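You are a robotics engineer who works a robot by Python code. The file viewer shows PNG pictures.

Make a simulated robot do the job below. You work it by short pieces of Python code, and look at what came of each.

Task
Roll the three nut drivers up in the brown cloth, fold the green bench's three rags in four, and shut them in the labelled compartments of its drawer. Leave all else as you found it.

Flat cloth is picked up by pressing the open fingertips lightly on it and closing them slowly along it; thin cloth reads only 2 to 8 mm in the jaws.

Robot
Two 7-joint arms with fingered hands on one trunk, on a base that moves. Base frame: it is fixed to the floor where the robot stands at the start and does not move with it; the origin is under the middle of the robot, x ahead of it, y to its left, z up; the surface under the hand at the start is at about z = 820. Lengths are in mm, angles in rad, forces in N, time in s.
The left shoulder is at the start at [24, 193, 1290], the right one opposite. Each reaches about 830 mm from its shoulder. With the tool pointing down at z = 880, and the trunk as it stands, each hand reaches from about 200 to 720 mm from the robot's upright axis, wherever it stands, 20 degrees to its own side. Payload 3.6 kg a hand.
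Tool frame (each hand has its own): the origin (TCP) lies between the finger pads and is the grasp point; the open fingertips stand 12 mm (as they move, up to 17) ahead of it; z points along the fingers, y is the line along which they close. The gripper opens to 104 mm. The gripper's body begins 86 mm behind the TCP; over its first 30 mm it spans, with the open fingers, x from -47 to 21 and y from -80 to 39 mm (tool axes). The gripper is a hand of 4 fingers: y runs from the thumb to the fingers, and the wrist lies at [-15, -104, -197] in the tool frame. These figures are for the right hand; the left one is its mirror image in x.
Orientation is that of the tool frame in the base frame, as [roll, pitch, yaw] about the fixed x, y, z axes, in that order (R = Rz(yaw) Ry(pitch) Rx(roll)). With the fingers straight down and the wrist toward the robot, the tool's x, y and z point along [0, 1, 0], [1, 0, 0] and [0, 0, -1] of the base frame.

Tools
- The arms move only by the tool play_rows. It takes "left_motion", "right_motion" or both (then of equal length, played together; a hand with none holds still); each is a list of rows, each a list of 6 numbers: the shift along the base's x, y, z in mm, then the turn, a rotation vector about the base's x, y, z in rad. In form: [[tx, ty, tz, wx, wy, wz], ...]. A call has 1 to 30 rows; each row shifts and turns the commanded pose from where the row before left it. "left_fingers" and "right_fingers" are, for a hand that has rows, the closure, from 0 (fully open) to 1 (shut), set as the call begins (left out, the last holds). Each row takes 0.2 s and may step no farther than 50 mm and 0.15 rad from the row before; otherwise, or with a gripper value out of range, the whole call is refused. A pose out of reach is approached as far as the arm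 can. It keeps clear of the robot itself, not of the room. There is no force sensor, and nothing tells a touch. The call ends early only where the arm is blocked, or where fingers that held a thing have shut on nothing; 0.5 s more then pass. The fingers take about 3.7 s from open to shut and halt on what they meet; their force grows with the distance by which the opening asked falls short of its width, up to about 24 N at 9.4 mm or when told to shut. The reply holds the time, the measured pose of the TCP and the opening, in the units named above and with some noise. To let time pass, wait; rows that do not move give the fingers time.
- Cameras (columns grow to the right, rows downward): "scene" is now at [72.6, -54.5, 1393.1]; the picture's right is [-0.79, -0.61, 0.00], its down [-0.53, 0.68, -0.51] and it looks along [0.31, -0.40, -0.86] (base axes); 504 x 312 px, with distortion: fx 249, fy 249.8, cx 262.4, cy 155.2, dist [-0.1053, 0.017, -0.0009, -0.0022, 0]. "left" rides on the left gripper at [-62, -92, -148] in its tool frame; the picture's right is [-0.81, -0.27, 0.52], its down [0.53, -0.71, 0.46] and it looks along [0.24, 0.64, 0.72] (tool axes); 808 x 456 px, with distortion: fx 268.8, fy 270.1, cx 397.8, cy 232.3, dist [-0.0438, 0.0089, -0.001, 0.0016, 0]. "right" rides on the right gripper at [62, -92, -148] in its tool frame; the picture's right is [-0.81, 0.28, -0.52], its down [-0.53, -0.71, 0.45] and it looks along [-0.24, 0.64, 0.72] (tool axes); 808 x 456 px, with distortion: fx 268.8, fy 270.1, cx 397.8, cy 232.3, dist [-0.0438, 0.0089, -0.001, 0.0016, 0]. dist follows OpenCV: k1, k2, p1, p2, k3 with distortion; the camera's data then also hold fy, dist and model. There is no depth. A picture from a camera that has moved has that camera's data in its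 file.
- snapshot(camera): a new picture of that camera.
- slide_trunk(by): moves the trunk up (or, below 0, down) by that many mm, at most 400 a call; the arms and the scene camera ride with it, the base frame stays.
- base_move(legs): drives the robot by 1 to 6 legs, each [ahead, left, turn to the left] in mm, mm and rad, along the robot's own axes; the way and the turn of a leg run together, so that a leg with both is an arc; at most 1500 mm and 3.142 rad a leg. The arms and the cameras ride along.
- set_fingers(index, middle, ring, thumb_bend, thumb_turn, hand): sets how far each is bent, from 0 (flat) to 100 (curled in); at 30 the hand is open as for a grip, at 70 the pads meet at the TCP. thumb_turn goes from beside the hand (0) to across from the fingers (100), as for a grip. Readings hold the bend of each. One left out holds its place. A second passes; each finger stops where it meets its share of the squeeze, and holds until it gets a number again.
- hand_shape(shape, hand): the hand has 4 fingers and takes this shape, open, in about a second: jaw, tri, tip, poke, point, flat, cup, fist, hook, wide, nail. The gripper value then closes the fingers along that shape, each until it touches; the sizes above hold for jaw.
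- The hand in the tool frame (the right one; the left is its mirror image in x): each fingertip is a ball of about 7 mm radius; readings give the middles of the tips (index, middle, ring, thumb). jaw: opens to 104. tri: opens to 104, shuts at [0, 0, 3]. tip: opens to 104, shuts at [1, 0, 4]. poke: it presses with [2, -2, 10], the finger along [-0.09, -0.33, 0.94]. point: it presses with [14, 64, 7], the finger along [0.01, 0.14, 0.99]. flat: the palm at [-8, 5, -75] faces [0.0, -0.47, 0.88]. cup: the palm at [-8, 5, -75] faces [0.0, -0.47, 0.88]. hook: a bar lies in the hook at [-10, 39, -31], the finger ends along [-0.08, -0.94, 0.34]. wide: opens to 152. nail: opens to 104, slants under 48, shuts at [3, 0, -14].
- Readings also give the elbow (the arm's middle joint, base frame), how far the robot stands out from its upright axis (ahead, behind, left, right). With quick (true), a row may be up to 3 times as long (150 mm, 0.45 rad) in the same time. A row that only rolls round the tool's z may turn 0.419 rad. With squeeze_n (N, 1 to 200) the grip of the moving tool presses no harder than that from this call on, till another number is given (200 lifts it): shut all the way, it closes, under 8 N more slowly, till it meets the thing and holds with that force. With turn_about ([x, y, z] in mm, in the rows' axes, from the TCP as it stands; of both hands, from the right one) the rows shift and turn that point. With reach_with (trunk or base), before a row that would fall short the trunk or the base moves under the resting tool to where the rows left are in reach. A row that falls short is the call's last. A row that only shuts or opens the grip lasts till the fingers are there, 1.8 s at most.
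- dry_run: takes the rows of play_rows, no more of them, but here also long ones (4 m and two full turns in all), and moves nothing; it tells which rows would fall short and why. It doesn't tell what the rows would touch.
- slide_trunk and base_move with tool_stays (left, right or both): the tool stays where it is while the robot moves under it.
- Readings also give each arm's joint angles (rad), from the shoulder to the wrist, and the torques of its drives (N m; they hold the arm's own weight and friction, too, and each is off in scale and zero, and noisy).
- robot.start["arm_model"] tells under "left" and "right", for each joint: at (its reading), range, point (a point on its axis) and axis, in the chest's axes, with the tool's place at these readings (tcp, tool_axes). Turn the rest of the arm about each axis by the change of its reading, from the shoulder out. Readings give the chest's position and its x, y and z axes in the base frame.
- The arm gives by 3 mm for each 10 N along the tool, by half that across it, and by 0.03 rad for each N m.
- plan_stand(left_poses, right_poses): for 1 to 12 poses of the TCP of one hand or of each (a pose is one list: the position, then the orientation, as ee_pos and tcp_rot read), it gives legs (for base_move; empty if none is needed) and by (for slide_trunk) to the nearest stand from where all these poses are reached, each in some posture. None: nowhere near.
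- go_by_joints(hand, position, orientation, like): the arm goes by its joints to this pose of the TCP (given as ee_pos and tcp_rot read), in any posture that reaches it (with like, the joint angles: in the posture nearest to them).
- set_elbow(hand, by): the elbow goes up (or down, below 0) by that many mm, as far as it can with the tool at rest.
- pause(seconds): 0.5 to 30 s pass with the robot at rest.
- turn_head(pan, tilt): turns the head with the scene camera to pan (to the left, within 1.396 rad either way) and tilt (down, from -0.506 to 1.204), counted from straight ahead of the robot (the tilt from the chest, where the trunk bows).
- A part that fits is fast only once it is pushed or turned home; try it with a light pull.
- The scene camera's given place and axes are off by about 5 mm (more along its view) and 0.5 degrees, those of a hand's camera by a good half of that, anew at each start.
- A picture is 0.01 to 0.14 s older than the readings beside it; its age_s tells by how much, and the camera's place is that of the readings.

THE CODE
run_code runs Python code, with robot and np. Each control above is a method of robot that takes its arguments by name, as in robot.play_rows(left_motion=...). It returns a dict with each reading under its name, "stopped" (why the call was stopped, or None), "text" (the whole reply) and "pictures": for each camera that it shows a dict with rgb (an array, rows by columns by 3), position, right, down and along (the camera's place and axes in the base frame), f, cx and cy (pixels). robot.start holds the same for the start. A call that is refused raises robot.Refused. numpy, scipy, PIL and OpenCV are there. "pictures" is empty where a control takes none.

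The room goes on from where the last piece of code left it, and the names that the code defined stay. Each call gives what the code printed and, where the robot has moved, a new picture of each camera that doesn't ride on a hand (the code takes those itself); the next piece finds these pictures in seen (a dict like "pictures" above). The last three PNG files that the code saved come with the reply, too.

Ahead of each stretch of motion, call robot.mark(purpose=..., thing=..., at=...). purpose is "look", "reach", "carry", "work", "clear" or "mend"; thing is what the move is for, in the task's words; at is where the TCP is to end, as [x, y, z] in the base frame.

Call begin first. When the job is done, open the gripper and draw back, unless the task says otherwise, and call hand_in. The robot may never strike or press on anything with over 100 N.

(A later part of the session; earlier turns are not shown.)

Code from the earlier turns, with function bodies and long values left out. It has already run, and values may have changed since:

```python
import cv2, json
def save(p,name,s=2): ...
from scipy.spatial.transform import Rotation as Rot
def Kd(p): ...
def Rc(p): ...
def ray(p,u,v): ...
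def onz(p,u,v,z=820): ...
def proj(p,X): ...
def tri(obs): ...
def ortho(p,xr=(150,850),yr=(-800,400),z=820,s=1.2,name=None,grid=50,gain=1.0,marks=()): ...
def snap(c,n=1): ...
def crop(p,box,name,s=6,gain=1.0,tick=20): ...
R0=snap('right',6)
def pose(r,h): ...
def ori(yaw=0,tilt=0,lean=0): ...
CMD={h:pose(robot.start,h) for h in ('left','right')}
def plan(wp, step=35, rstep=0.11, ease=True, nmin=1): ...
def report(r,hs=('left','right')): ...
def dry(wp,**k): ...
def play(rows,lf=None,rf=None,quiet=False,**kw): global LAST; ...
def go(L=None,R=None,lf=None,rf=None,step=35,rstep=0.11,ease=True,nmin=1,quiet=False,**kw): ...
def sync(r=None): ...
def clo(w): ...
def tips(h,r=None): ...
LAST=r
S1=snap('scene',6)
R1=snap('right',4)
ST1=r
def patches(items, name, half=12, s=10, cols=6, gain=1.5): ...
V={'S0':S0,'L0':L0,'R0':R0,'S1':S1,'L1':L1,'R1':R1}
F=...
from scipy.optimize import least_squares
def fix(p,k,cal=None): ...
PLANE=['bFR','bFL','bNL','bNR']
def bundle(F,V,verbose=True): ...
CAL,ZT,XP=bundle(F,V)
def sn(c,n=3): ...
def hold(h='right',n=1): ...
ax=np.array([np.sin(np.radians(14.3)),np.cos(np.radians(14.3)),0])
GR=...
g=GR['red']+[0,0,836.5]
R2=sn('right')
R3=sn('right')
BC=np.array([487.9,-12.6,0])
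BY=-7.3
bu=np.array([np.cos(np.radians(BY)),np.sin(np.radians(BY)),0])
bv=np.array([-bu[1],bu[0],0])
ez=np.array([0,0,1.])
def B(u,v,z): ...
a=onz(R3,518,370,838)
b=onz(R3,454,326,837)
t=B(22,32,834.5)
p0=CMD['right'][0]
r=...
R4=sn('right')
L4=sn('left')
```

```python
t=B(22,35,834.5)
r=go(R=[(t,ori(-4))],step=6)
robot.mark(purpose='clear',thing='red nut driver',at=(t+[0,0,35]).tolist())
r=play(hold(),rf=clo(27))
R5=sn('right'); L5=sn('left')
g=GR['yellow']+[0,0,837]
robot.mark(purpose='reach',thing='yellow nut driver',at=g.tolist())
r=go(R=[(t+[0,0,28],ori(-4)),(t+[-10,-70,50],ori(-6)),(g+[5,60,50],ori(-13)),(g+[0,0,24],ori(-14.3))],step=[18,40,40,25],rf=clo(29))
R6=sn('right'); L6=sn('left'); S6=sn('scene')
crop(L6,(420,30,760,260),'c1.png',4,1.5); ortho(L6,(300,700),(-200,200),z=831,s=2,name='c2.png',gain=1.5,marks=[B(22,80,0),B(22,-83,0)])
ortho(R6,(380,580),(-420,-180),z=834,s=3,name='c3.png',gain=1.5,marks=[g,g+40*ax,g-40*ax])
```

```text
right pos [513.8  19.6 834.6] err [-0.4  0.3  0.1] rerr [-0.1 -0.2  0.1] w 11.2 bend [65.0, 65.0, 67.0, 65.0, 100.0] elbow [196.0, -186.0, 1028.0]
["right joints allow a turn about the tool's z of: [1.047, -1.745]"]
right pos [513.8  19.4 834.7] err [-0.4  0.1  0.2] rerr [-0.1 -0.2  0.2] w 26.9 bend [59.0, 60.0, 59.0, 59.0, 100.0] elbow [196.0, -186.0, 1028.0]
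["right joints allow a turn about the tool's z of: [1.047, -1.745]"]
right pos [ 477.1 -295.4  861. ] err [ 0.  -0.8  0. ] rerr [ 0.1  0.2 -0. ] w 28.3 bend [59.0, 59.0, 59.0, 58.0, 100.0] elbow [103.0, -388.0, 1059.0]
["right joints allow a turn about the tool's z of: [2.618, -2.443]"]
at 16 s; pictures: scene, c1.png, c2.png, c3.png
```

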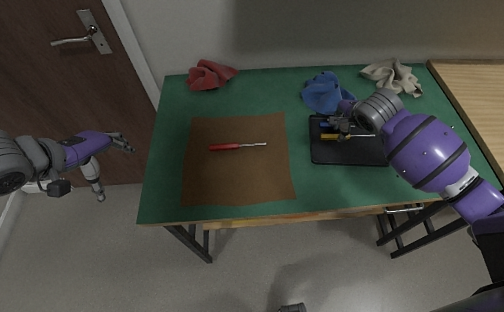

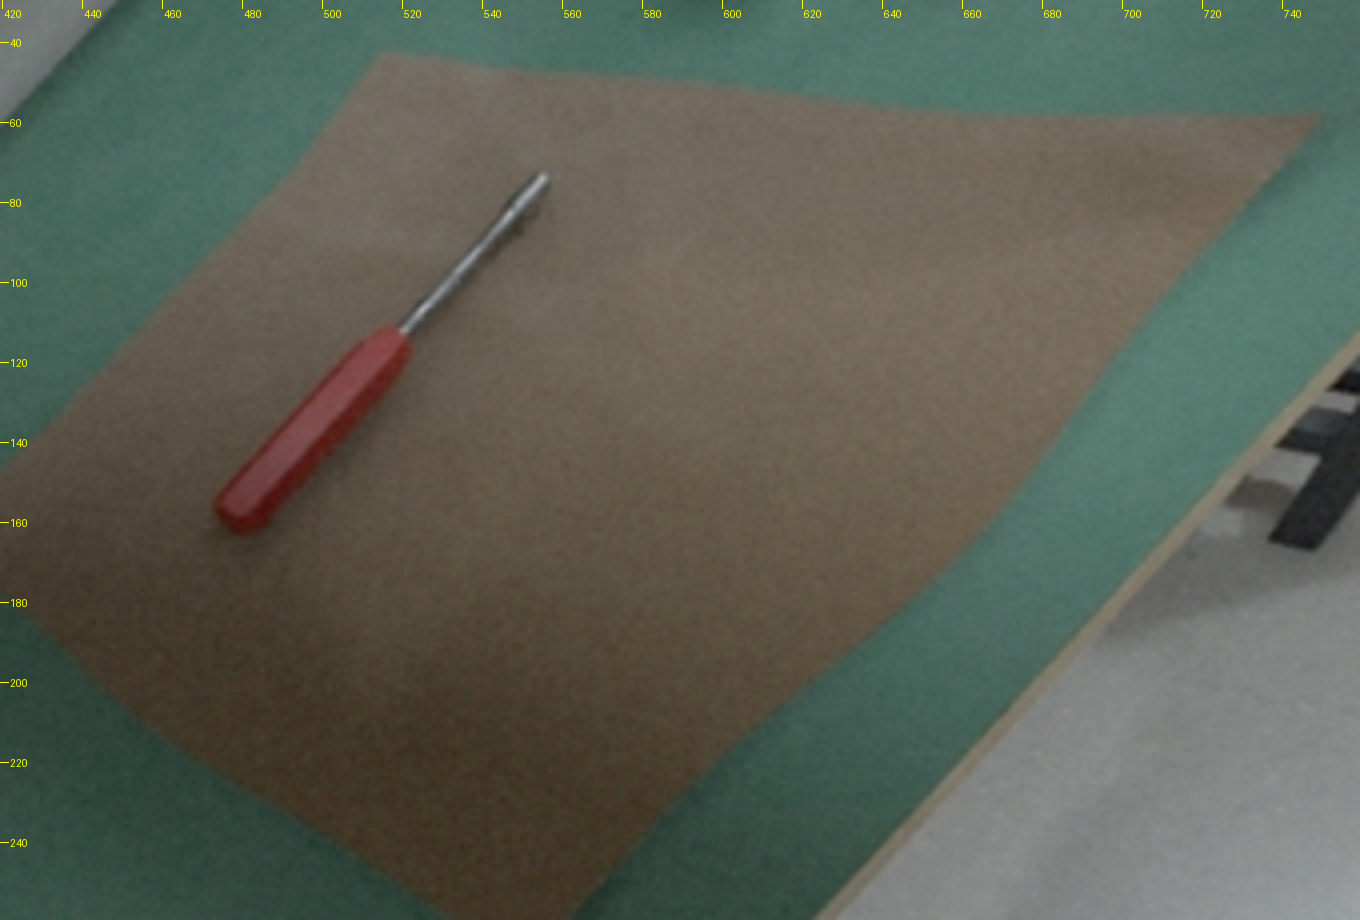

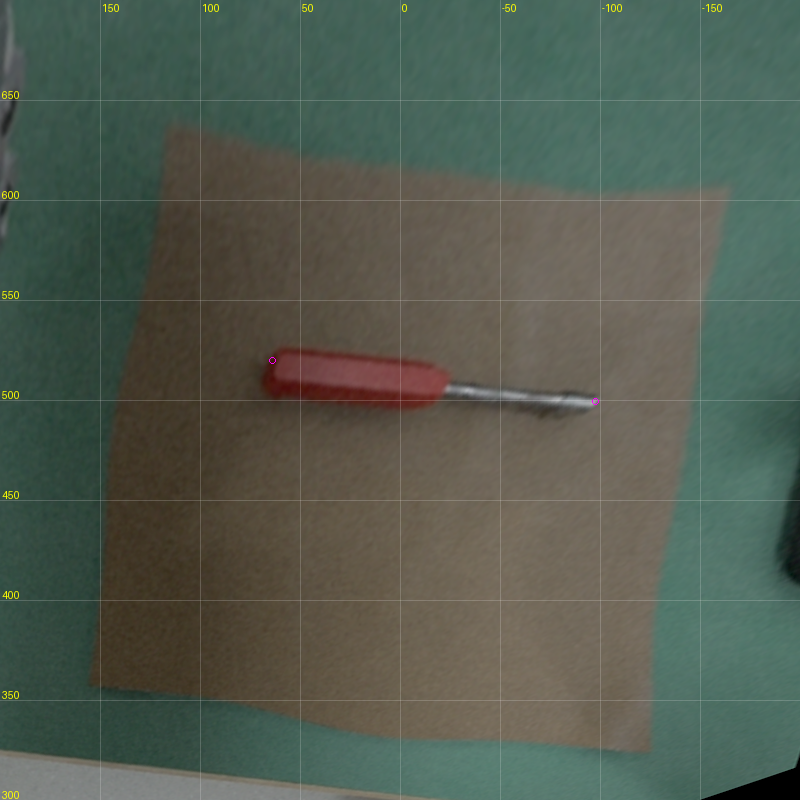

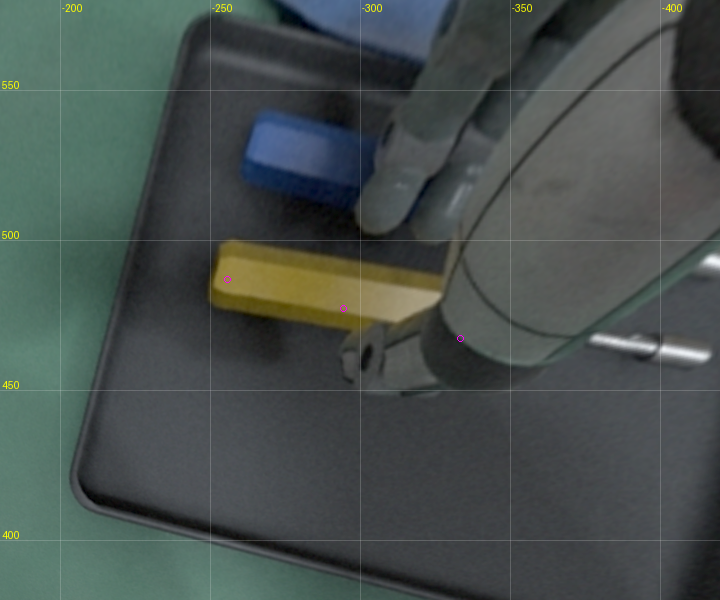

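```python
g=np.array([480,-294.5,837.])
r=go(R=[(g+[0,0,12],ori(-9.5)),(g,ori(-9.5))],step=9)
r=play(hold(),rf=1,squeeze_n=12); print(r['right_fingertips'])
t=B(-18,35,834.5)
robot.mark(purpose='carry',thing='yellow nut driver',at=t.tolist())
r=go(R=[(g+[0,5,30],ori(-9.5)),(g+[0,90,52],ori(-8)),(t+[-5,-50,45],ori(-4)),(t+[0,0,15],ori(-3))],step=[18,35,35,20])
R7=sn('right'); L7=sn('left'); ortho(L7,(400,600),(-150,150),z=846,s=3,name='c1.png',gain=1.5); ortho(R7,(400,600),(-150,150),z=846,s=3,name='c2.png',gain=1.5)
```

```text
right pos [ 481.6 -295.   843.6] err [ 1.6 -0.5  6.6] rerr [-0.4 -1.1  0. ] w 28.6 bend [59.0, 60.0, 59.0, 58.0, 100.0] elbow [101.0, -388.0, 1058.0]
["right joints allow a turn about the tool's z of: [2.443, -2.094]"]
right pos [ 479.9 -295.   837.2] err [-0.1 -0.5  0.2] rerr [-0.1  0.   0. ] w 14.3 bend [66.0, 67.0, 68.0, 63.0, 100.0] elbow [102.0, -387.0, 1057.0]
["right joints allow a turn about the tool's z of: [2.443, -2.094]"]
[[5.8, 13.6, 3.7], [-11.2, 11.7, 4.2], [-27.2, 10.7, 1.4], [0.8, -16.8, 2.9]]
right pos [474.9  24.5 849.4] err [ 0.4  0.1 -0.1] rerr [0.1 0.  0.1] w 12.6 bend [66.0, 66.0, 68.0, 63.0, 100.0] elbow [177.0, -199.0, 1017.0]
["right joints allow a turn about the tool's z of: [1.047, -2.269]"]
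at 22 s; pictures: scene, c1.png, c2.png
```

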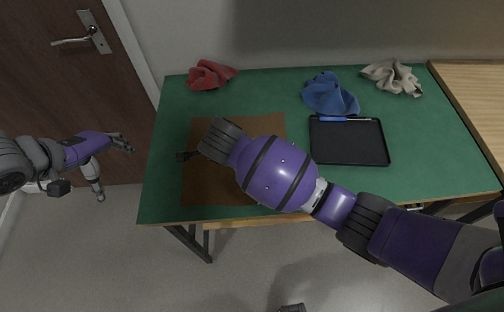

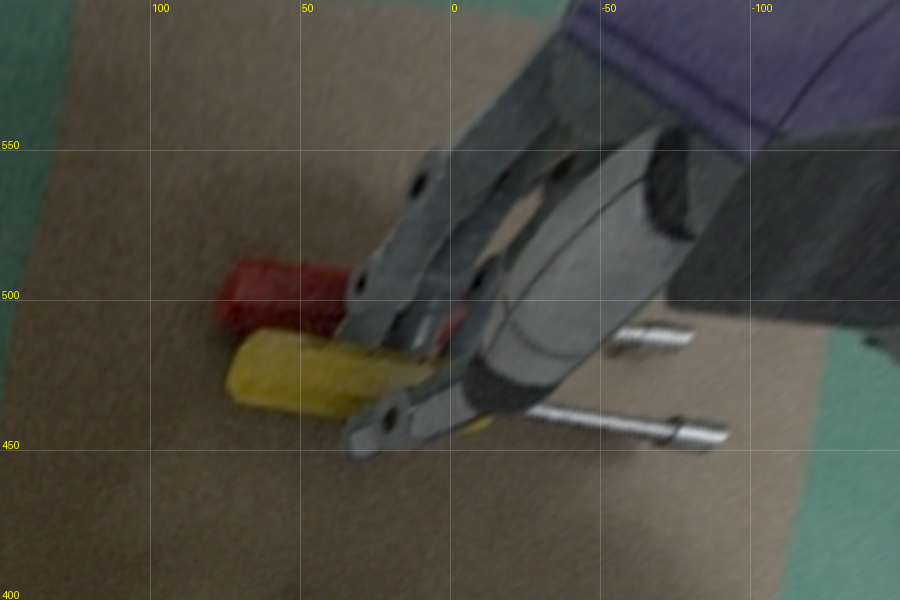

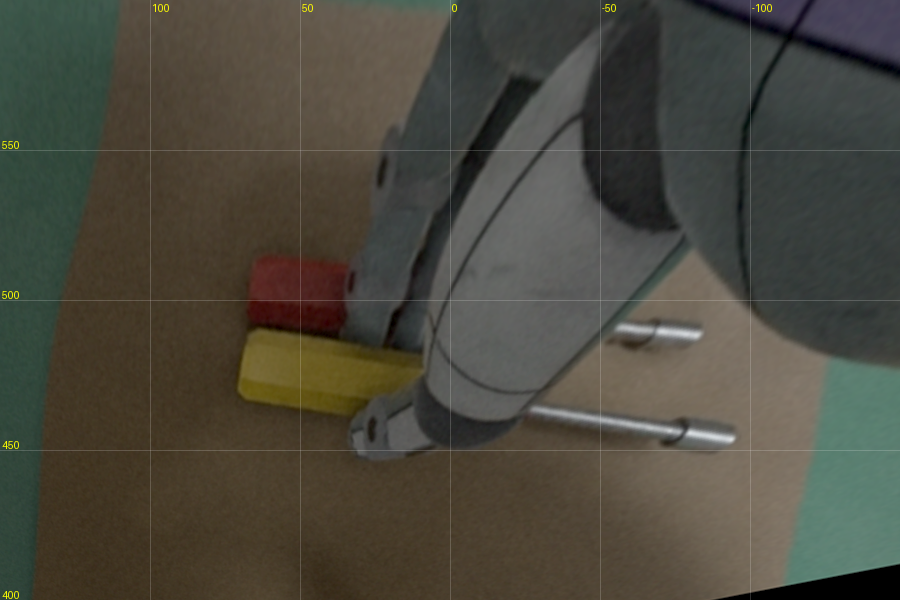

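```python
t=B(-22,33,834.5)
r=go(R=[(t,ori(-1.5))],step=6)
robot.mark(purpose='clear',thing='yellow nut driver',at=(t+[0,0,35]).tolist())
r=play(hold(),rf=clo(24))
g=np.array([530,-285,885.])
robot.mark(purpose='reach',thing='blue nut driver',at=g.tolist())
r=go(R=[(t+[0,0,28],ori(-2)),(t+[10,-70,55],ori(-6)),(g+[0,60,5],ori(-13)),(g,ori(-14))],step=[18,40,40,25],rf=clo(32))
R8=sn('right'); L8=sn('left'); S8=sn('scene',6)
ortho(L8,(300,700),(-200,200),z=831,s=2,name='c1.png',gain=1.5)
crop(R8,(260,150,560,400),'c2.png',4,1.7)
ortho(R8,(430,630),(-460,-200),z=834,s=3,name='c3.png',gain=1.5)
```

```text
right pos [469.9  23.5 834.2] err [-0.4  0.6 -0.3] rerr [-0.1  0.1  0. ] w 12.6 bend [66.0, 66.0, 68.0, 63.0, 100.0] elbow [171.0, -202.0, 1014.0]
["right joints allow a turn about the tool's z of: [1.047, -2.269]"]
right pos [470.1  23.3 834.5] err [-0.2  0.4  0. ] rerr [-0.1  0.1  0. ] w 22.1 bend [61.0, 61.0, 61.0, 61.0, 100.0] elbow [171.0, -202.0, 1014.0]
["right joints allow a turn about the tool's z of: [1.047, -2.269]"]
right pos [ 529.6 -285.1  884.5] err [-0.4 -0.1 -0.5] rerr [0.  0.1 0.2] w 28.6 bend [58.0, 58.0, 58.0, 59.0, 100.0] elbow [150.0, -364.0, 1060.0]
["right joints allow a turn about the tool's z of: [1.92, -1.745]"]
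at 27 s; pictures: scene, c1.png, c2.png, c3.png
```

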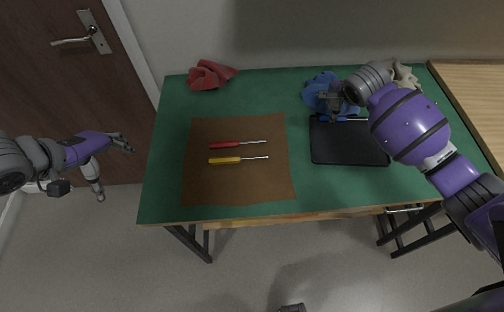

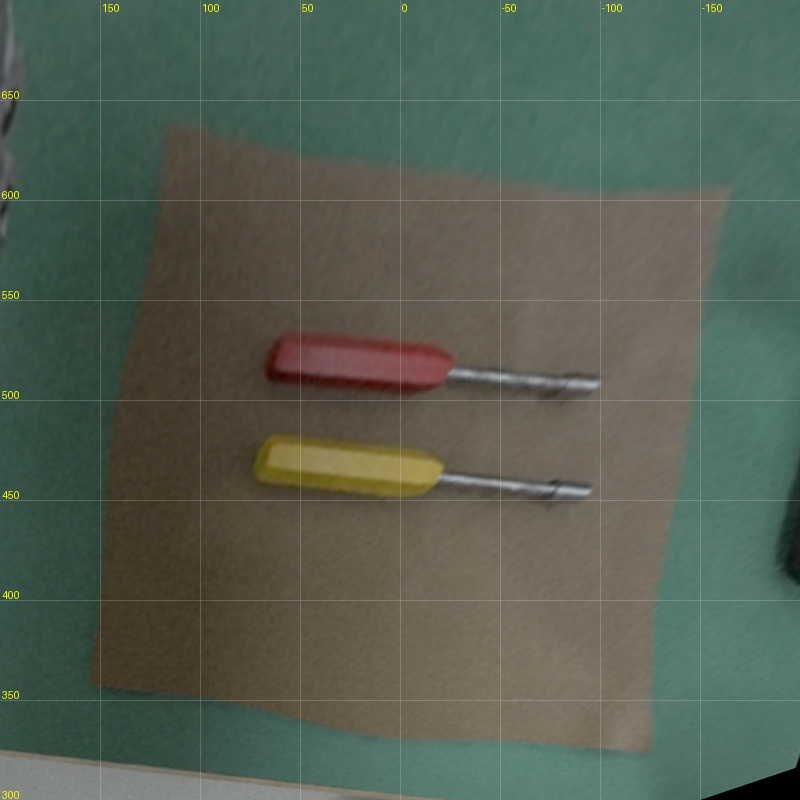

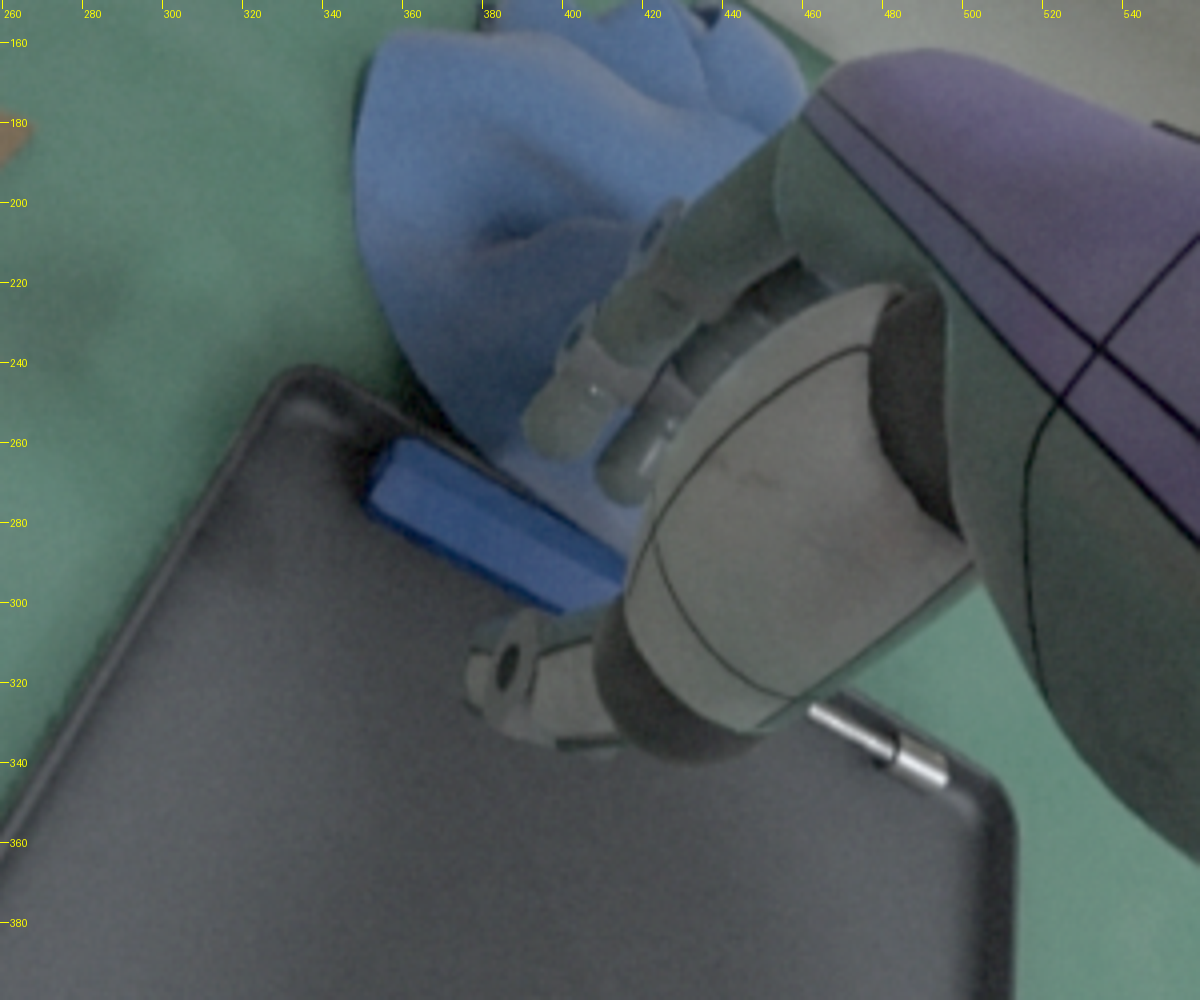

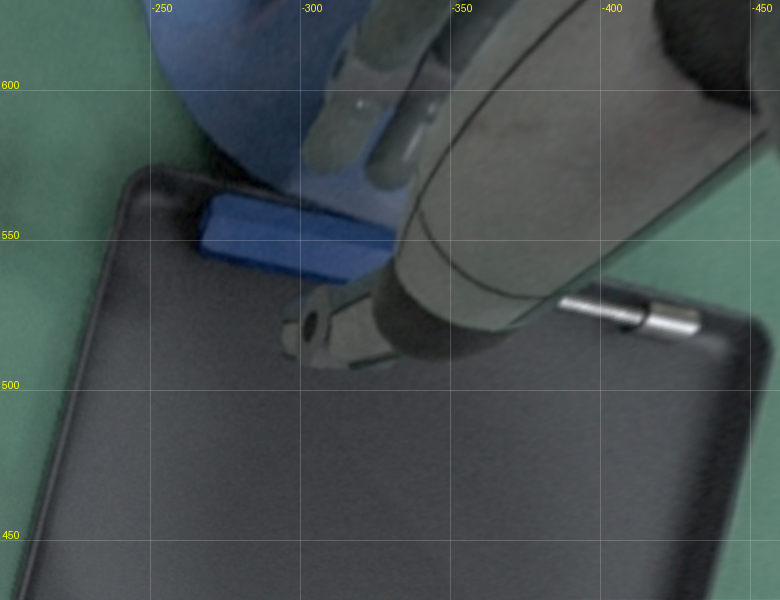

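```python
g=np.array([541.3,-314.1,843.]); d_=np.array([np.cos(np.radians(-11.8)),np.sin(np.radians(-11.8)),0])
robot.mark(purpose='reach',thing='blue nut driver',at=g.tolist())
r=go(R=[(g+[0,3,20],ori(-11.8,-8)),(g,ori(-11.8,-10))],step=[18,8])
if abs(pose(r,'right')[0][2]-g[2])<2:
    r=go(R=[(g-14*d_+[0,0,-0.5],ori(-11.8,-8)),(g-25*d_+[0,0,-6],ori(-11.8,0))],step=6)
R9=sn('right'); crop(R9,(260,150,560,400),'c2.png',4,1.7)
```

```text
right pos [ 541.6 -314.3  843.4] err [ 0.3 -0.2  0.4] rerr [-0.  -0.   0.1] w 28.6 bend [58.0, 58.0, 58.0, 59.0, 100.0] elbow [123.0, -365.0, 1048.0]
["right joints allow a turn about the tool's z of: [2.094, -0.698]"]
right pos [ 516.2 -308.8  838. ] err [-0.6  0.2  1. ] rerr [-0.1 -0.1  0. ] w 30.2 bend [58.0, 59.0, 58.0, 59.0, 100.0] elbow [130.0, -371.0, 1056.0]
["right joints allow a turn about the tool's z of: [1.92, -1.571]"]
at 31 s; pictures: scene, c2.png
```

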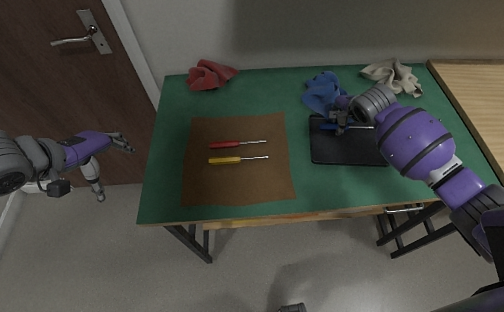

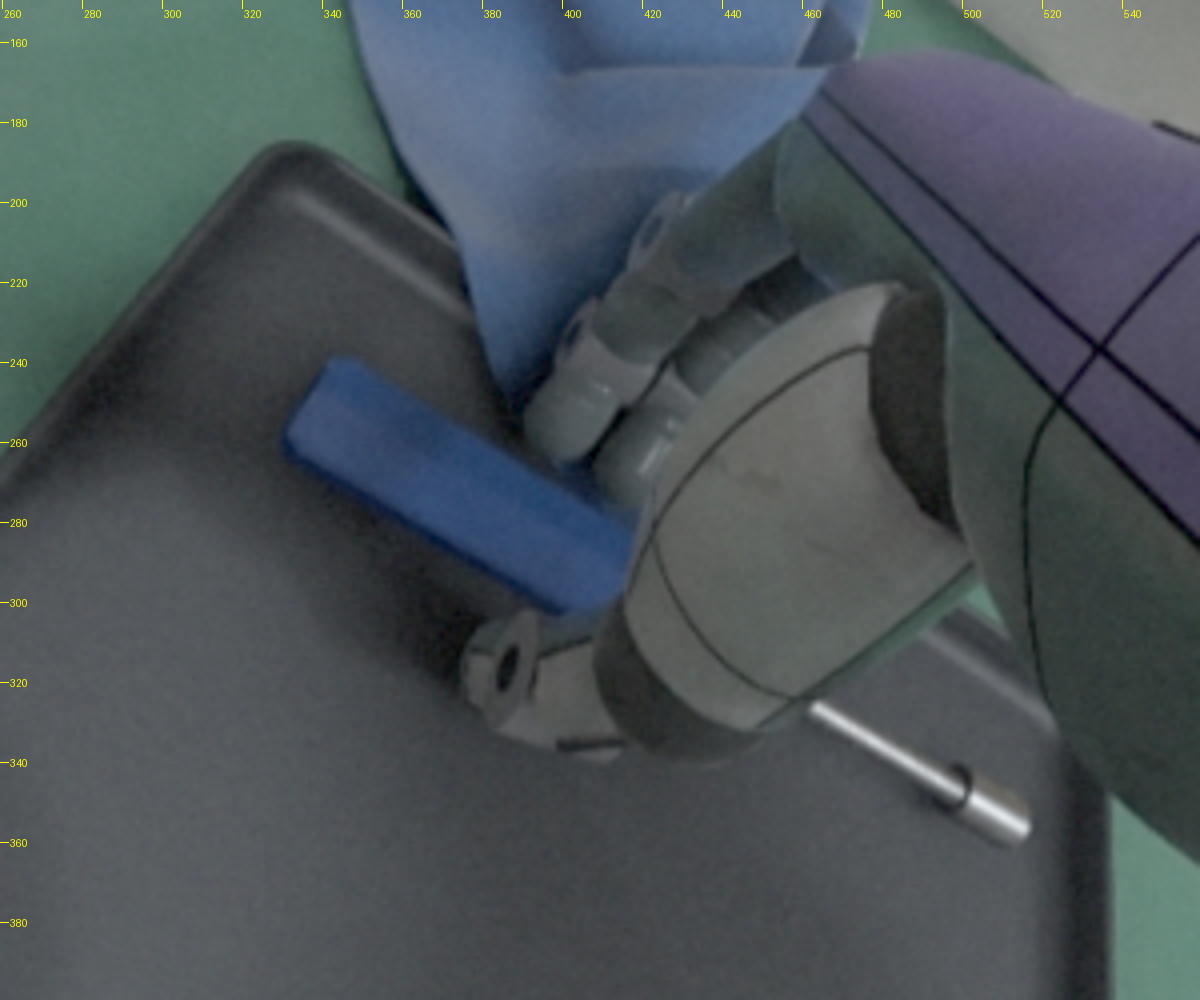

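```python
p0=CMD['right'][0]
robot.mark(purpose='mend',thing='blue nut driver',at=(p0-18*d_).tolist())
r=go(R=[(p0+[0,0,6],ori(-11.8,-3)),(p0-12*d_+[0,0,6],ori(-11.8,-3)),(p0-19*d_,ori(-11.8,0))],step=5)
R9=sn('right'); crop(R9,(260,150,560,400),'c2.png',4,1.7)
```

```text
right pos [ 498.5 -305.5  837.7] err [ 0.3 -0.4  0.7] rerr [-0.2 -0.1  0. ] w 31.1 bend [58.0, 58.0, 58.0, 59.0, 100.0] elbow [116.0, -380.0, 1056.0]
["right joints allow a turn about the tool's z of: [2.094, -1.745]"]
at 33 s; pictures: scene, c2.png
```

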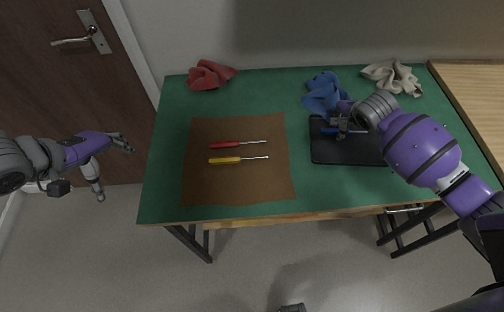

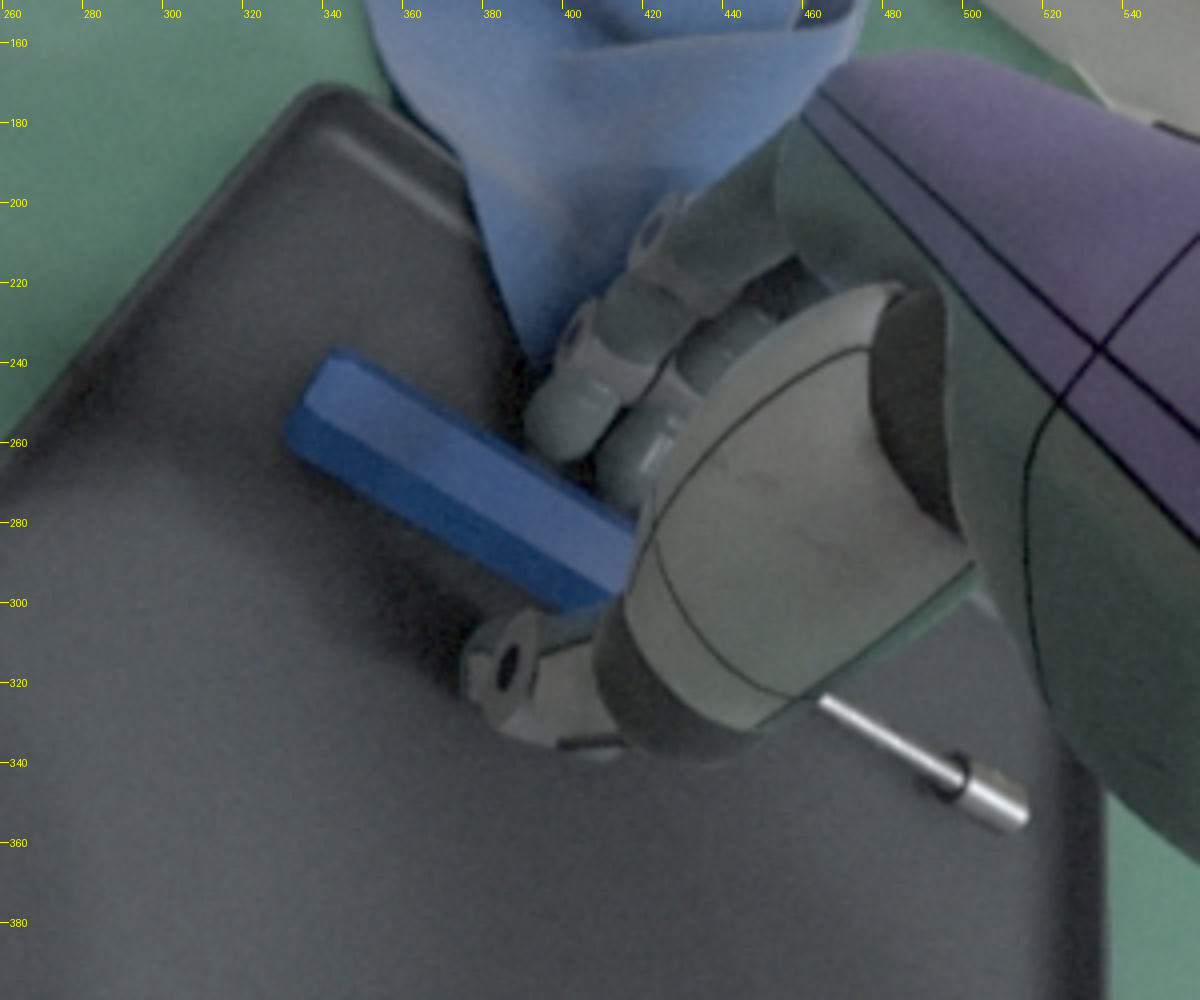

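```python
robot.mark(purpose='reach',thing='blue nut driver',at=CMD['right'][0].tolist())
r=play(hold(),rf=1,squeeze_n=12); print(r['right_fingertips'])
g=CMD['right'][0]; t=B(-68,33,834.5)
robot.mark(purpose='carry',thing='blue nut driver',at=B(-51,33,834.5).tolist())
r=go(R=[(g+[-8,5,30],ori(-11.8)),(g+[-30,90,52],ori(-9)),(t+[0,-50,45],ori(-4)),(t+[0,0,15],ori(-2))],step=[18,35,35,20])
R7=sn('right'); L7=sn('left'); ortho(L7,(370,570),(-150,150),z=846,s=3,name='c1.png',gain=1.5); ortho(R7,(370,570),(-150,150),z=846,s=3,name='c2.png',gain=1.5)
```

```text
right pos [ 498.6 -305.6  837.4] err [ 0.4 -0.5  0.4] rerr [-0.2 -0.1  0. ] w 15.7 bend [64.0, 66.0, 67.0, 63.0, 100.0] elbow [116.0, -380.0, 1056.0]
["right joints allow a turn about the tool's z of: [2.094, -1.745]"]
[[5.5, 14.1, 3.8], [-11.1, 12.8, 4.3], [-27.6, 11.3, -0.5], [0.9, -16.4, 3.7]]
right pos [424.3  29.  849.8] err [-0.3  0.2  0.3] rerr [-0.2  0.3 -0.1] w 14.3 bend [64.0, 66.0, 68.0, 64.0, 100.0] elbow [144.0, -206.0, 1000.0]
["right joints allow a turn about the tool's z of: [1.222, -2.967]"]
at 38 s; pictures: scene, c1.png, c2.png
```

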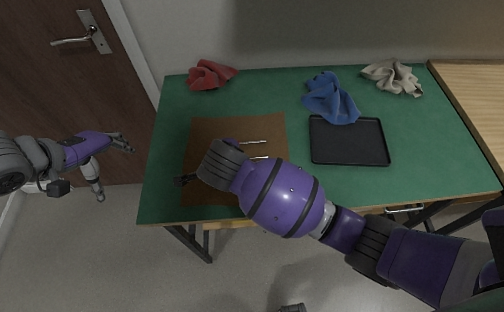

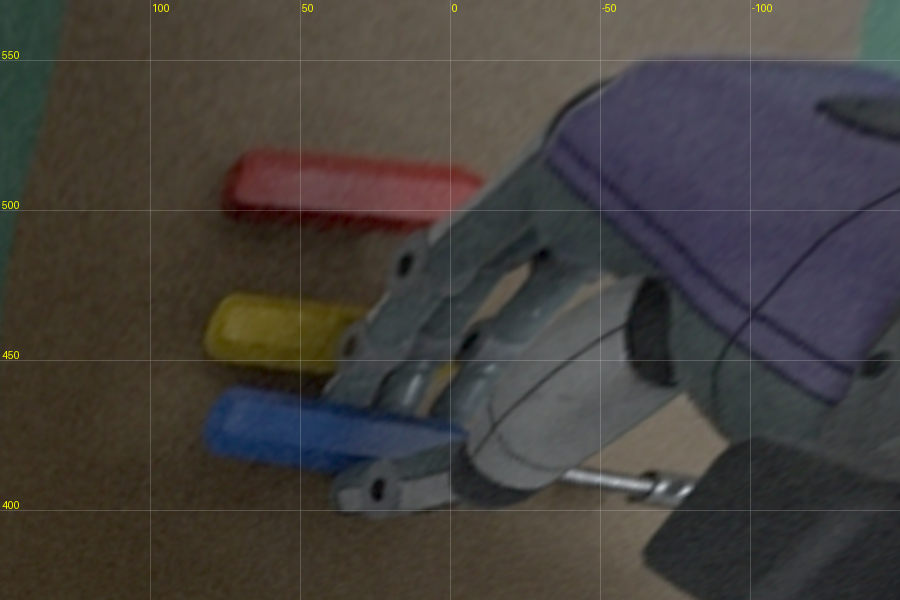

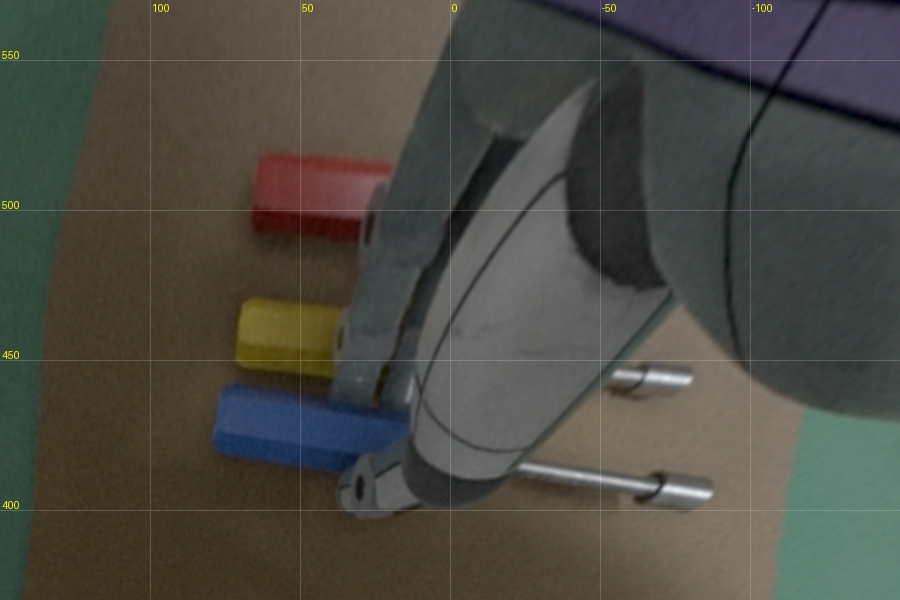

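```python
t=B(-52,31,834.5)
r=go(R=[(B(-67,32,837.5),ori(0)),(B(-55,31,836.5),ori(0)),(t,ori(0))],step=6)
robot.mark(purpose='clear',thing='blue nut driver',at=B(-45,31,862).tolist())
r=play(hold(),rf=clo(24))
r=go(R=[(B(-52,31,850),ori(0)),(B(-45,32,863),ori(-2))],step=12)
robot.mark(purpose='reach',thing='the three nut drivers',at=B(-13,36,863).tolist())
r=go(R=[(B(-13,36,863),ori(-6))],rf=0,nmin=12)
R7=sn('right'); L7=sn('left'); ortho(L7,(370,570),(-150,150),z=831,s=3,name='c1.png',gain=1.5,marks=tips('right')); ortho(R7,(370,570),(-150,150),z=831,s=3,name='c2.png',gain=1.5,marks=tips('right')); print(tips('right'))
```

```text
right pos [439.7  24.4 833.8] err [-0.6 -0.4 -0.7] rerr [-0.3 -0.1  0.1] w 14.3 bend [64.0, 66.0, 68.0, 64.0, 100.0] elbow [153.0, -213.0, 1005.0]
["right joints allow a turn about the tool's z of: [1.222, -2.618]"]
right pos [439.8  24.4 834.4] err [-0.5 -0.4 -0.1] rerr [-0.3 -0.2  0.1] w 23.0 bend [61.0, 61.0, 61.0, 61.0, 100.0] elbow [153.0, -213.0, 1005.0]
["right joints allow a turn about the tool's z of: [1.222, -2.618]"]
right pos [446.8  24.9 863.1] err [-0.5  0.   0.1] rerr [-0.1  0.2  0.1] w 23.0 bend [61.0, 61.0, 61.0, 61.0, 100.0] elbow [162.0, -206.0, 1009.0]
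["right joints allow a turn about the tool's z of: [1.222, -2.618]"]
right pos [479.2  24.5 862.6] err [-0.4 -0.3 -0.4] rerr [-0.2  0.1  0.2] w 98.0 bend [30.0, 30.0, 30.0, 35.0, 98.0] elbow [180.0, -189.0, 1018.0]
["right joints allow a turn about the tool's z of: [1.047, -2.269]"]
[[538.93529899  23.87348958 859.48366577]
 [535.78220659   7.60755317 859.35205641]
 [534.3351151   -8.72118124 861.51731824]
 [421.04357389  30.87717002 860.79118707]]
at 46 s; pictures: scene, c1.png, c2.png
```

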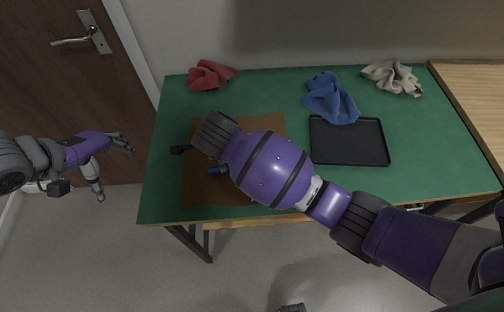

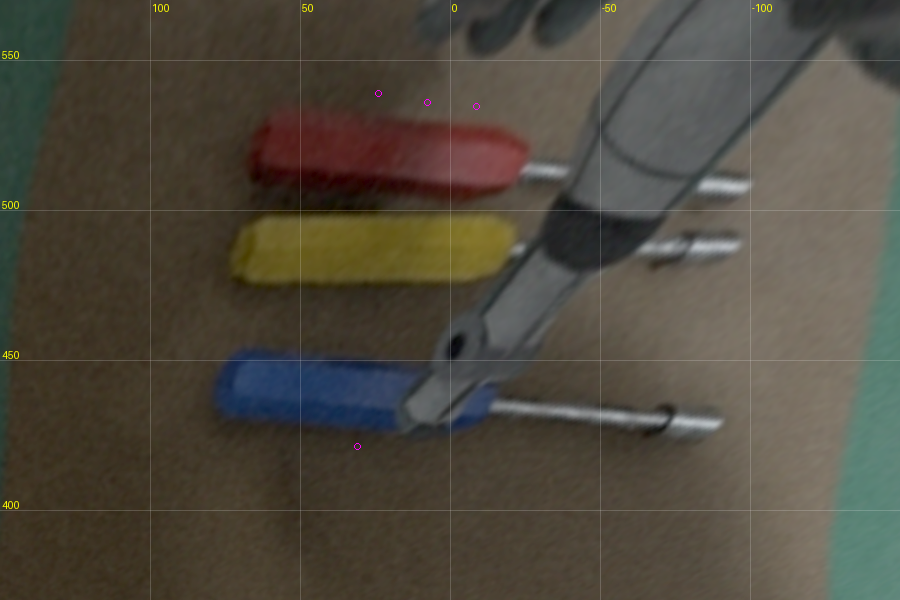

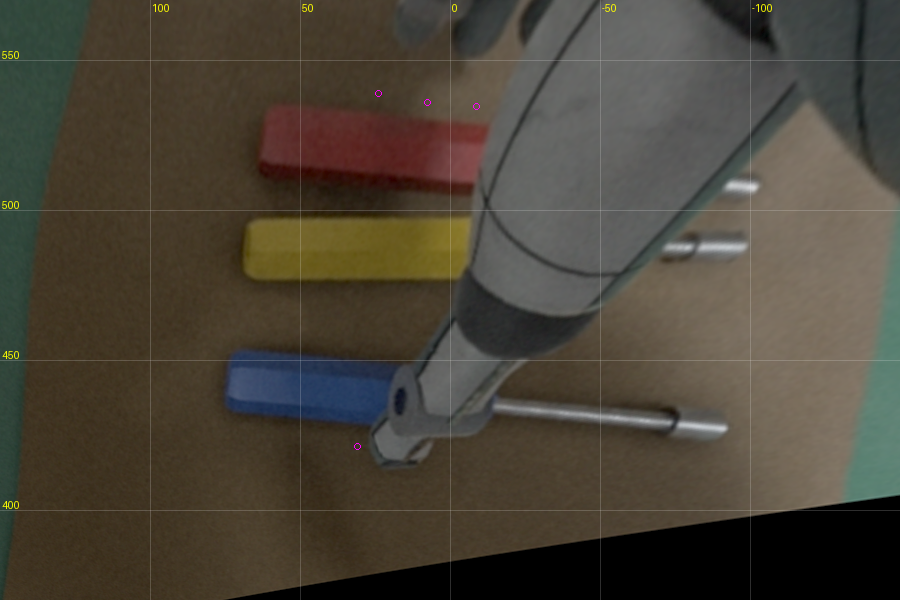

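```python
robot.mark(purpose='work',thing='the three nut drivers',at=B(-24,38,839).tolist())
r=go(R=[(B(-13.5,38,839),ori(-6))],step=8)
if abs(pose(r,'right')[0][2]-839)<1.5:
    r=go(R=[(B(-24,38,839),ori(-7))],rf=clo(58),nmin=9,ease=False); print(r['right_fingertips'])
R7=sn('right'); L7=sn('left'); ortho(L7,(320,600),(-180,180),z=831,s=3,name='c1.png',gain=1.5,marks=tips('right')); print(tips('right'))
```

```text
right pos [479.4  26.7 839. ] err [ 0.1 -0.1  0. ] rerr [-0.3  0.1  0.3] w 98.0 bend [30.0, 30.0, 30.0, 35.0, 98.0] elbow [175.0, -186.0, 1016.0]
["right joints allow a turn about the tool's z of: [1.047, -2.269]"]
right pos [468.9  28.1 839.3] err [-0.  -0.   0.3] rerr [-0.2 -0.   0.3] w 59.4 bend [48.0, 48.0, 48.0, 47.0, 100.0] elbow [168.0, -186.0, 1012.0]
["right joints allow a turn about the tool's z of: [1.047, -2.269]"]
[[5.4, 36.9, 4.3], [-10.4, 36.1, 3.4], [-28.0, 35.9, 0.2], [-0.3, -37.9, 3.3]]
[[506.17810548  29.15022235 834.99885075]
 [503.54232536  13.55388555 835.94592067]
 [501.29257626  -3.89313561 839.19862446]
 [431.22343048  32.20853321 835.98547676]]
at 49 s; pictures: scene, c1.png
```

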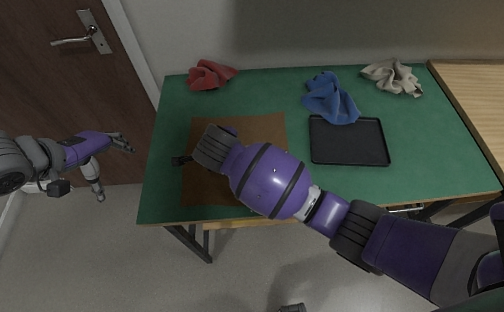

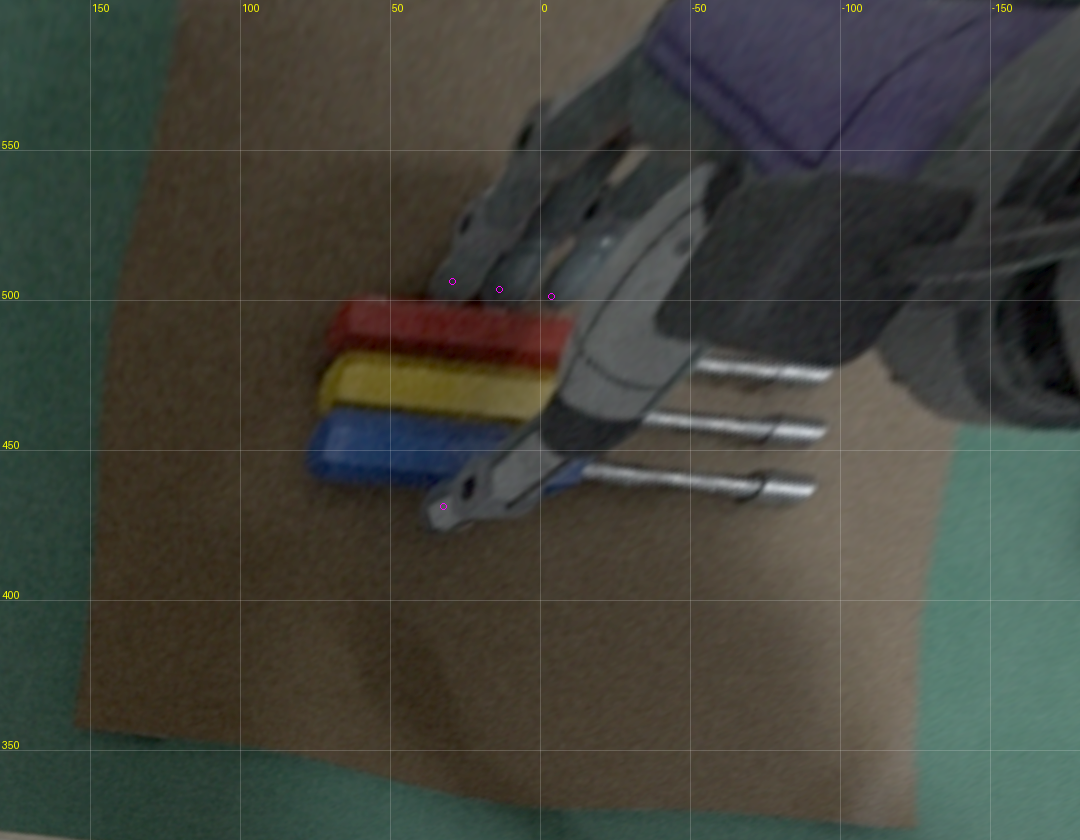

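```python
def toB(X): X=np.asarray(X)-BC; return np.stack([X@bu,X@bv,X@ez],-1)
def edge_profile(p,vs,z=821):
    out=[]
    for v in vs:
        us=np.arange(-180,-110,0.5); X=np.array([B(u,v,z) for u in us]); uv=proj(p,X).astype(np.float32)
        c=cv2.remap(p['rgb'].astype(np.float32),uv[None,:,0],uv[None,:,1],cv2.INTER_LINEAR)[0]
        s=(c[:,0]-c[:,1])/(c.sum(1)+1); i0=np.argmin(s[:60]); th=(s[i0]+np.median(s[-20:]))/2
        out.append(us[i0+np.argmax(s[i0:]>th)])
    return np.array(out)
vs=np.arange(-130,131,20); print(vs); print(edge_profile(L7,vs)); print(edge_profile(fix(S1,'S'),vs))
wp={'left':[(B(-130,170,900),ori(-20)),(B(-122,92,850),ori(BY-8))],'right':[(B(-70,-30,880),ori(-3)),(B(-122,-92,850),ori(BY+8))]}
dry(wp)
```

```text
[-130 -110  -90  -70  -50  -30  -10   10   30   50   70   90  110  130]
[-146.5 -146.5 -147.5 -149.  -151.  -153.  -154.5 -154.  -152.  -149.5
 -147.5 -146.  -146.5 -147.5]
[-146.  -146.5 -147.  -148.5 -150.5 -153.  -155.  -154.  -152.  -149.
 -147.  -146.  -146.5 -147. ]
dry 7 left hand would fall short: row 6, 7 (row 6: joint 5 at its end (1 is at the shoulder); short by 18.0 mm and 0.017 rad; another posture of the arm reaches the last pose; with reach_with the robot looks for a place from which the rows are in reach)
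left fingertips at the last pose, as now bent (base frame): [[433.0, 73.0, 847.0], [438.0, 89.0, 846.0], [444.0, 105.0, 850.0], [322.0, 110.0, 848.0]]
right fingertips at the last pose, as now bent (base frame): [[391.0, -82.0, 846.0], [391.0, -99.0, 846.0], [391.0, -116.0, 850.0], [317.0, -89.0, 847.0]]
at 49 s; pictures: scene
```

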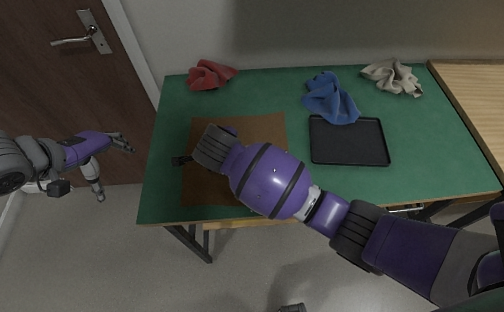

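```python
AM=robot.start['arm_model']
def chest(r=None):
    r=r or LAST; return np.array(r['chest position'],float),np.array(r['chest axes'],float).T
def fk(h,q,ch=None,full=False):
    m=AM[h]; Rm=np.eye(3); t=np.zeros(3); pts=[]; axs=[]
    for i in range(7):
        a=np.array(m['axis'][i]); a/=np.linalg.norm(a); p=np.array(m['point'][i])
        pts.append(Rm@p+t); axs.append(Rm@a)
        Ri=Rot.from_rotvec(a*(q[i]-m['at'][i])).as_matrix(); t=t+Rm@(p-Ri@p); Rm=Rm@Ri
    c,Cm=ch or chest(); P_=c+Cm@(Rm@np.array(m['tcp'])+t); Ro=Cm@Rm@np.array(m['tool_axes']).T
    if full: return P_,Ro,c+np.array(pts)@Cm.T,np.array(axs)@Cm.T
    return P_,Rot.from_matrix(Ro)
def ik(h,p,R_,q0,ch=None,it=60,pull=0.05):
    rg=np.array(AM[h]['range']); q=np.array(q0,float); mid=rg.mean(1); hw=(rg[:,1]-rg[:,0])/2; Rt=R_.as_matrix()
    for k in range(it):
        P_,Ro,pts,axs=fk(h,q,ch,True); e=np.r_[(p-P_)/300,Rot.from_matrix(Rt@Ro.T).as_rotvec()]
        J=np.vstack([np.cross(axs,P_-pts).T/300,axs.T]); Ji=J.T@np.linalg.inv(J@J.T+1e-3*np.eye(6))
        n=-((q-mid)/hw)**5*pull*(k<it-10)
        dq=Ji@e+(np.eye(7)-Ji@J)@n; dq*=min(1,0.3/np.abs(dq).max()); q=np.clip(q+dq,rg[:,0]+.02,rg[:,1]-.02)
    P_,Ro,pts,axs=fk(h,q,ch,True)
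    return q,np.linalg.norm(p-P_),np.degrees(Rot.from_matrix(Rt@Ro.T).magnitude()),pts[3]
for h in ('left','right'): print(h,LAST[h+'_joint angles'],fk(h,LAST[h+'_joint angles'])[0].round(1),LAST[h+'_ee_pos'])
qL=[0.4,0.8,0.4,2.0,-0.3,-1.2,-0.8]
for qq in (qL,[1.0,1.0,-0.9,2.0,0.8,-0.8,0.5],[0.4,0.8,-0.4,2.0,0.3,-1.2,0.8]):
  for pp,rr in [(B(-125,130,900),ori(-15)),(B(-122,92,830),ori(-15)),(B(0,92,850),ori(-15,40))]:
    q,e,er,el=ik('left',pp,rr,qq); print(q.round(2),round(e,1),round(er,1),el.round()); qq=q
```

```text
left [1.318, 1.361, -1.518, 2.152, -2.258, 0.712, -2.529] [400.8 250.  961.1] [399.9, 250.0, 960.3]
right [0.641, 0.049, -0.85, 1.513, -0.188, -1.386, 0.979] [469.2  28.3 839.7] [468.9, 28.1, 839.3]
[ 0.13  0.07 -0.11  2.2   0.14 -1.46 -0.09] 0.0 0.0 [ 23. 213. 977.]
[ 0.09  0.13 -0.29  2.01  0.05 -1.2   0.07] 0.0 0.0 [ 11. 226. 979.]
[ 1.06 -0.05 -0.42  0.74  0.28 -1.6   0.06] 0.0 0.0 [ 273.  164. 1102.]
[ 0.7   0.9  -1.03  2.2   0.34 -1.19  0.94] 0.0 0.0 [ 135.  422. 1107.]
[ 0.61  0.73 -1.1   2.01  0.15 -1.11  0.96] 0.0 0.0 [ 132.  381. 1064.]
[ 1.26  0.14 -1.18  0.74  1.01 -1.43  0.29] 0.0 0.0 [ 299.  208. 1140.]
[ 0.41  0.73 -0.67  2.2   0.31 -1.28  0.66] 0.0 0.0 [  92.  387. 1053.]
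[ 0.37  0.59 -0.78  2.01  0.13 -1.14  0.68] 0.0 0.0 [  85.  348. 1025.]
[ 1.18  0.09 -0.93  0.74  0.78 -1.5   0.23] 0.0 0.0 [ 290.  198. 1124.]
at 49 s; pictures: none, as the robot has not moved
```

```python
HP=np.array([[0,0,12],[6,66,10],[0,-67,10],[-47,-80,-86],[21,-80,-86],[-47,39,-86],[62,-92,-148],[85,-110,-148],[-15,-104,-197],[-15,-155,-170]],float)
def handpts(h,p,R_): return p+R_.apply(HP*([-1,1,1] if h=='left' else [1,1,1]))
tp=B(-125,175,925); qt,e,er,el=ik('left',tp,ori(-18),[0.5,0.85,-0.75,2.2,0.3,-1.2,0.7]); print(qt.round(2),e,el.round(),tp)
q0=np.array(LAST['left_joint angles'])
for s in np.linspace(0,1,9):
    p,R_=fk('left',q0+(qt-q0)*s); H=handpts('left',p,R_); print(round(s,2),p.round(),H.min(0).round(),H.max(0).round())
```

```text
[ 0.51  0.98 -0.71  2.23  0.52 -1.14  0.68] 2.4116620165382783e-13 [ 100.  440. 1114.] [386.14950118 176.86460353 925.        ]
0.0 [401. 250. 961.] [265. 217. 949.] [ 458.  329. 1158.]
0.12 [ 385.  142. 1003.] [259. 123. 992.] [ 448.  291. 1180.]
0.25 [ 396.   80. 1077.] [ 266.   68. 1035.] [ 457.  275. 1229.]
0.38 [ 435.   74. 1143.] [ 288.   57. 1057.] [ 482.  261. 1217.]
0.5 [ 483.  110. 1164.] [ 309.   74. 1096.] [ 513.  299. 1223.]
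0.62 [ 515.  159. 1130.] [ 306.  100. 1066.] [ 536.  292. 1182.]
0.75 [ 509.  193. 1057.] [ 302.  133. 1021.] [ 538.  287. 1131.]
0.88 [462. 197. 979.] [267. 150. 958.] [ 510.  269. 1127.]
1.0 [386. 177. 925.] [243. 130. 913.] [ 447.  246. 1122.]
at 49 s; pictures: none, as the robot has not moved
```

```python
p0=CMD['right'][0]
W0=28; UP=-147+4+21
robot.mark(purpose='reach',thing='near edge of the brown cloth',at=B(UP,-92,850).tolist())
r=go(R=[(p0+[0,0,10],ori(-7)),(p0+[0,0,26],ori(-7))],rf=clo(66),step=7)
r=go(R=[(B(-70,-30,880),ori(-3)),(B(UP,-92,850),ori(BY+8))],rf=clo(W0),step=25)
robot.mark(purpose='reach',thing='near edge of the brown cloth',at=B(UP,92,850).tolist())
r=robot.go_by_joints(hand='left',position=tp.tolist(),orientation=ori(-18).as_euler('xyz').tolist(),like=qt.tolist()); LAST=r
CMD['left']=(tp,ori(-18)); report(r); print(r['left_joint angles'])
```

```text
right pos [468.6  28.  865.3] err [-0.3 -0.1  0.3] rerr [-0.2 -0.   0.3] w 65.8 bend [45.0, 45.0, 45.0, 45.0, 99.0] elbow [175.0, -189.0, 1015.0]
["right joints allow a turn about the tool's z of: [1.047, -2.443]"]
right pos [354.  -88.8 850.2] err [-1.2 -0.4  0.2] rerr [-0.1 -0.1 -0. ] w 26.3 bend [59.0, 59.0, 59.0, 60.0, 100.0] elbow [69.0, -328.0, 1011.0]
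["right joints allow a turn about the tool's z of: [1.222, -4.538]"]
left pos [386.1 176.6 925. ] err [-0.  -0.3  0. ] rerr [0.1 0.2 0.1] w 103.6 bend [30.0, 30.0, 30.0, 30.0, 97.0] elbow [98.0, 438.0, 1110.0]
right pos [354.5 -88.7 850.2] err [-0.7 -0.3  0.2] rerr [-0.1  0.  -0. ] w 26.3 bend [59.0, 59.0, 59.0, 60.0, 100.0] elbow [70.0, -328.0, 1011.0]
[0.497, 0.962, -0.686, 2.231, 0.524, -1.154, 0.665]
at 57 s; pictures: scene
```

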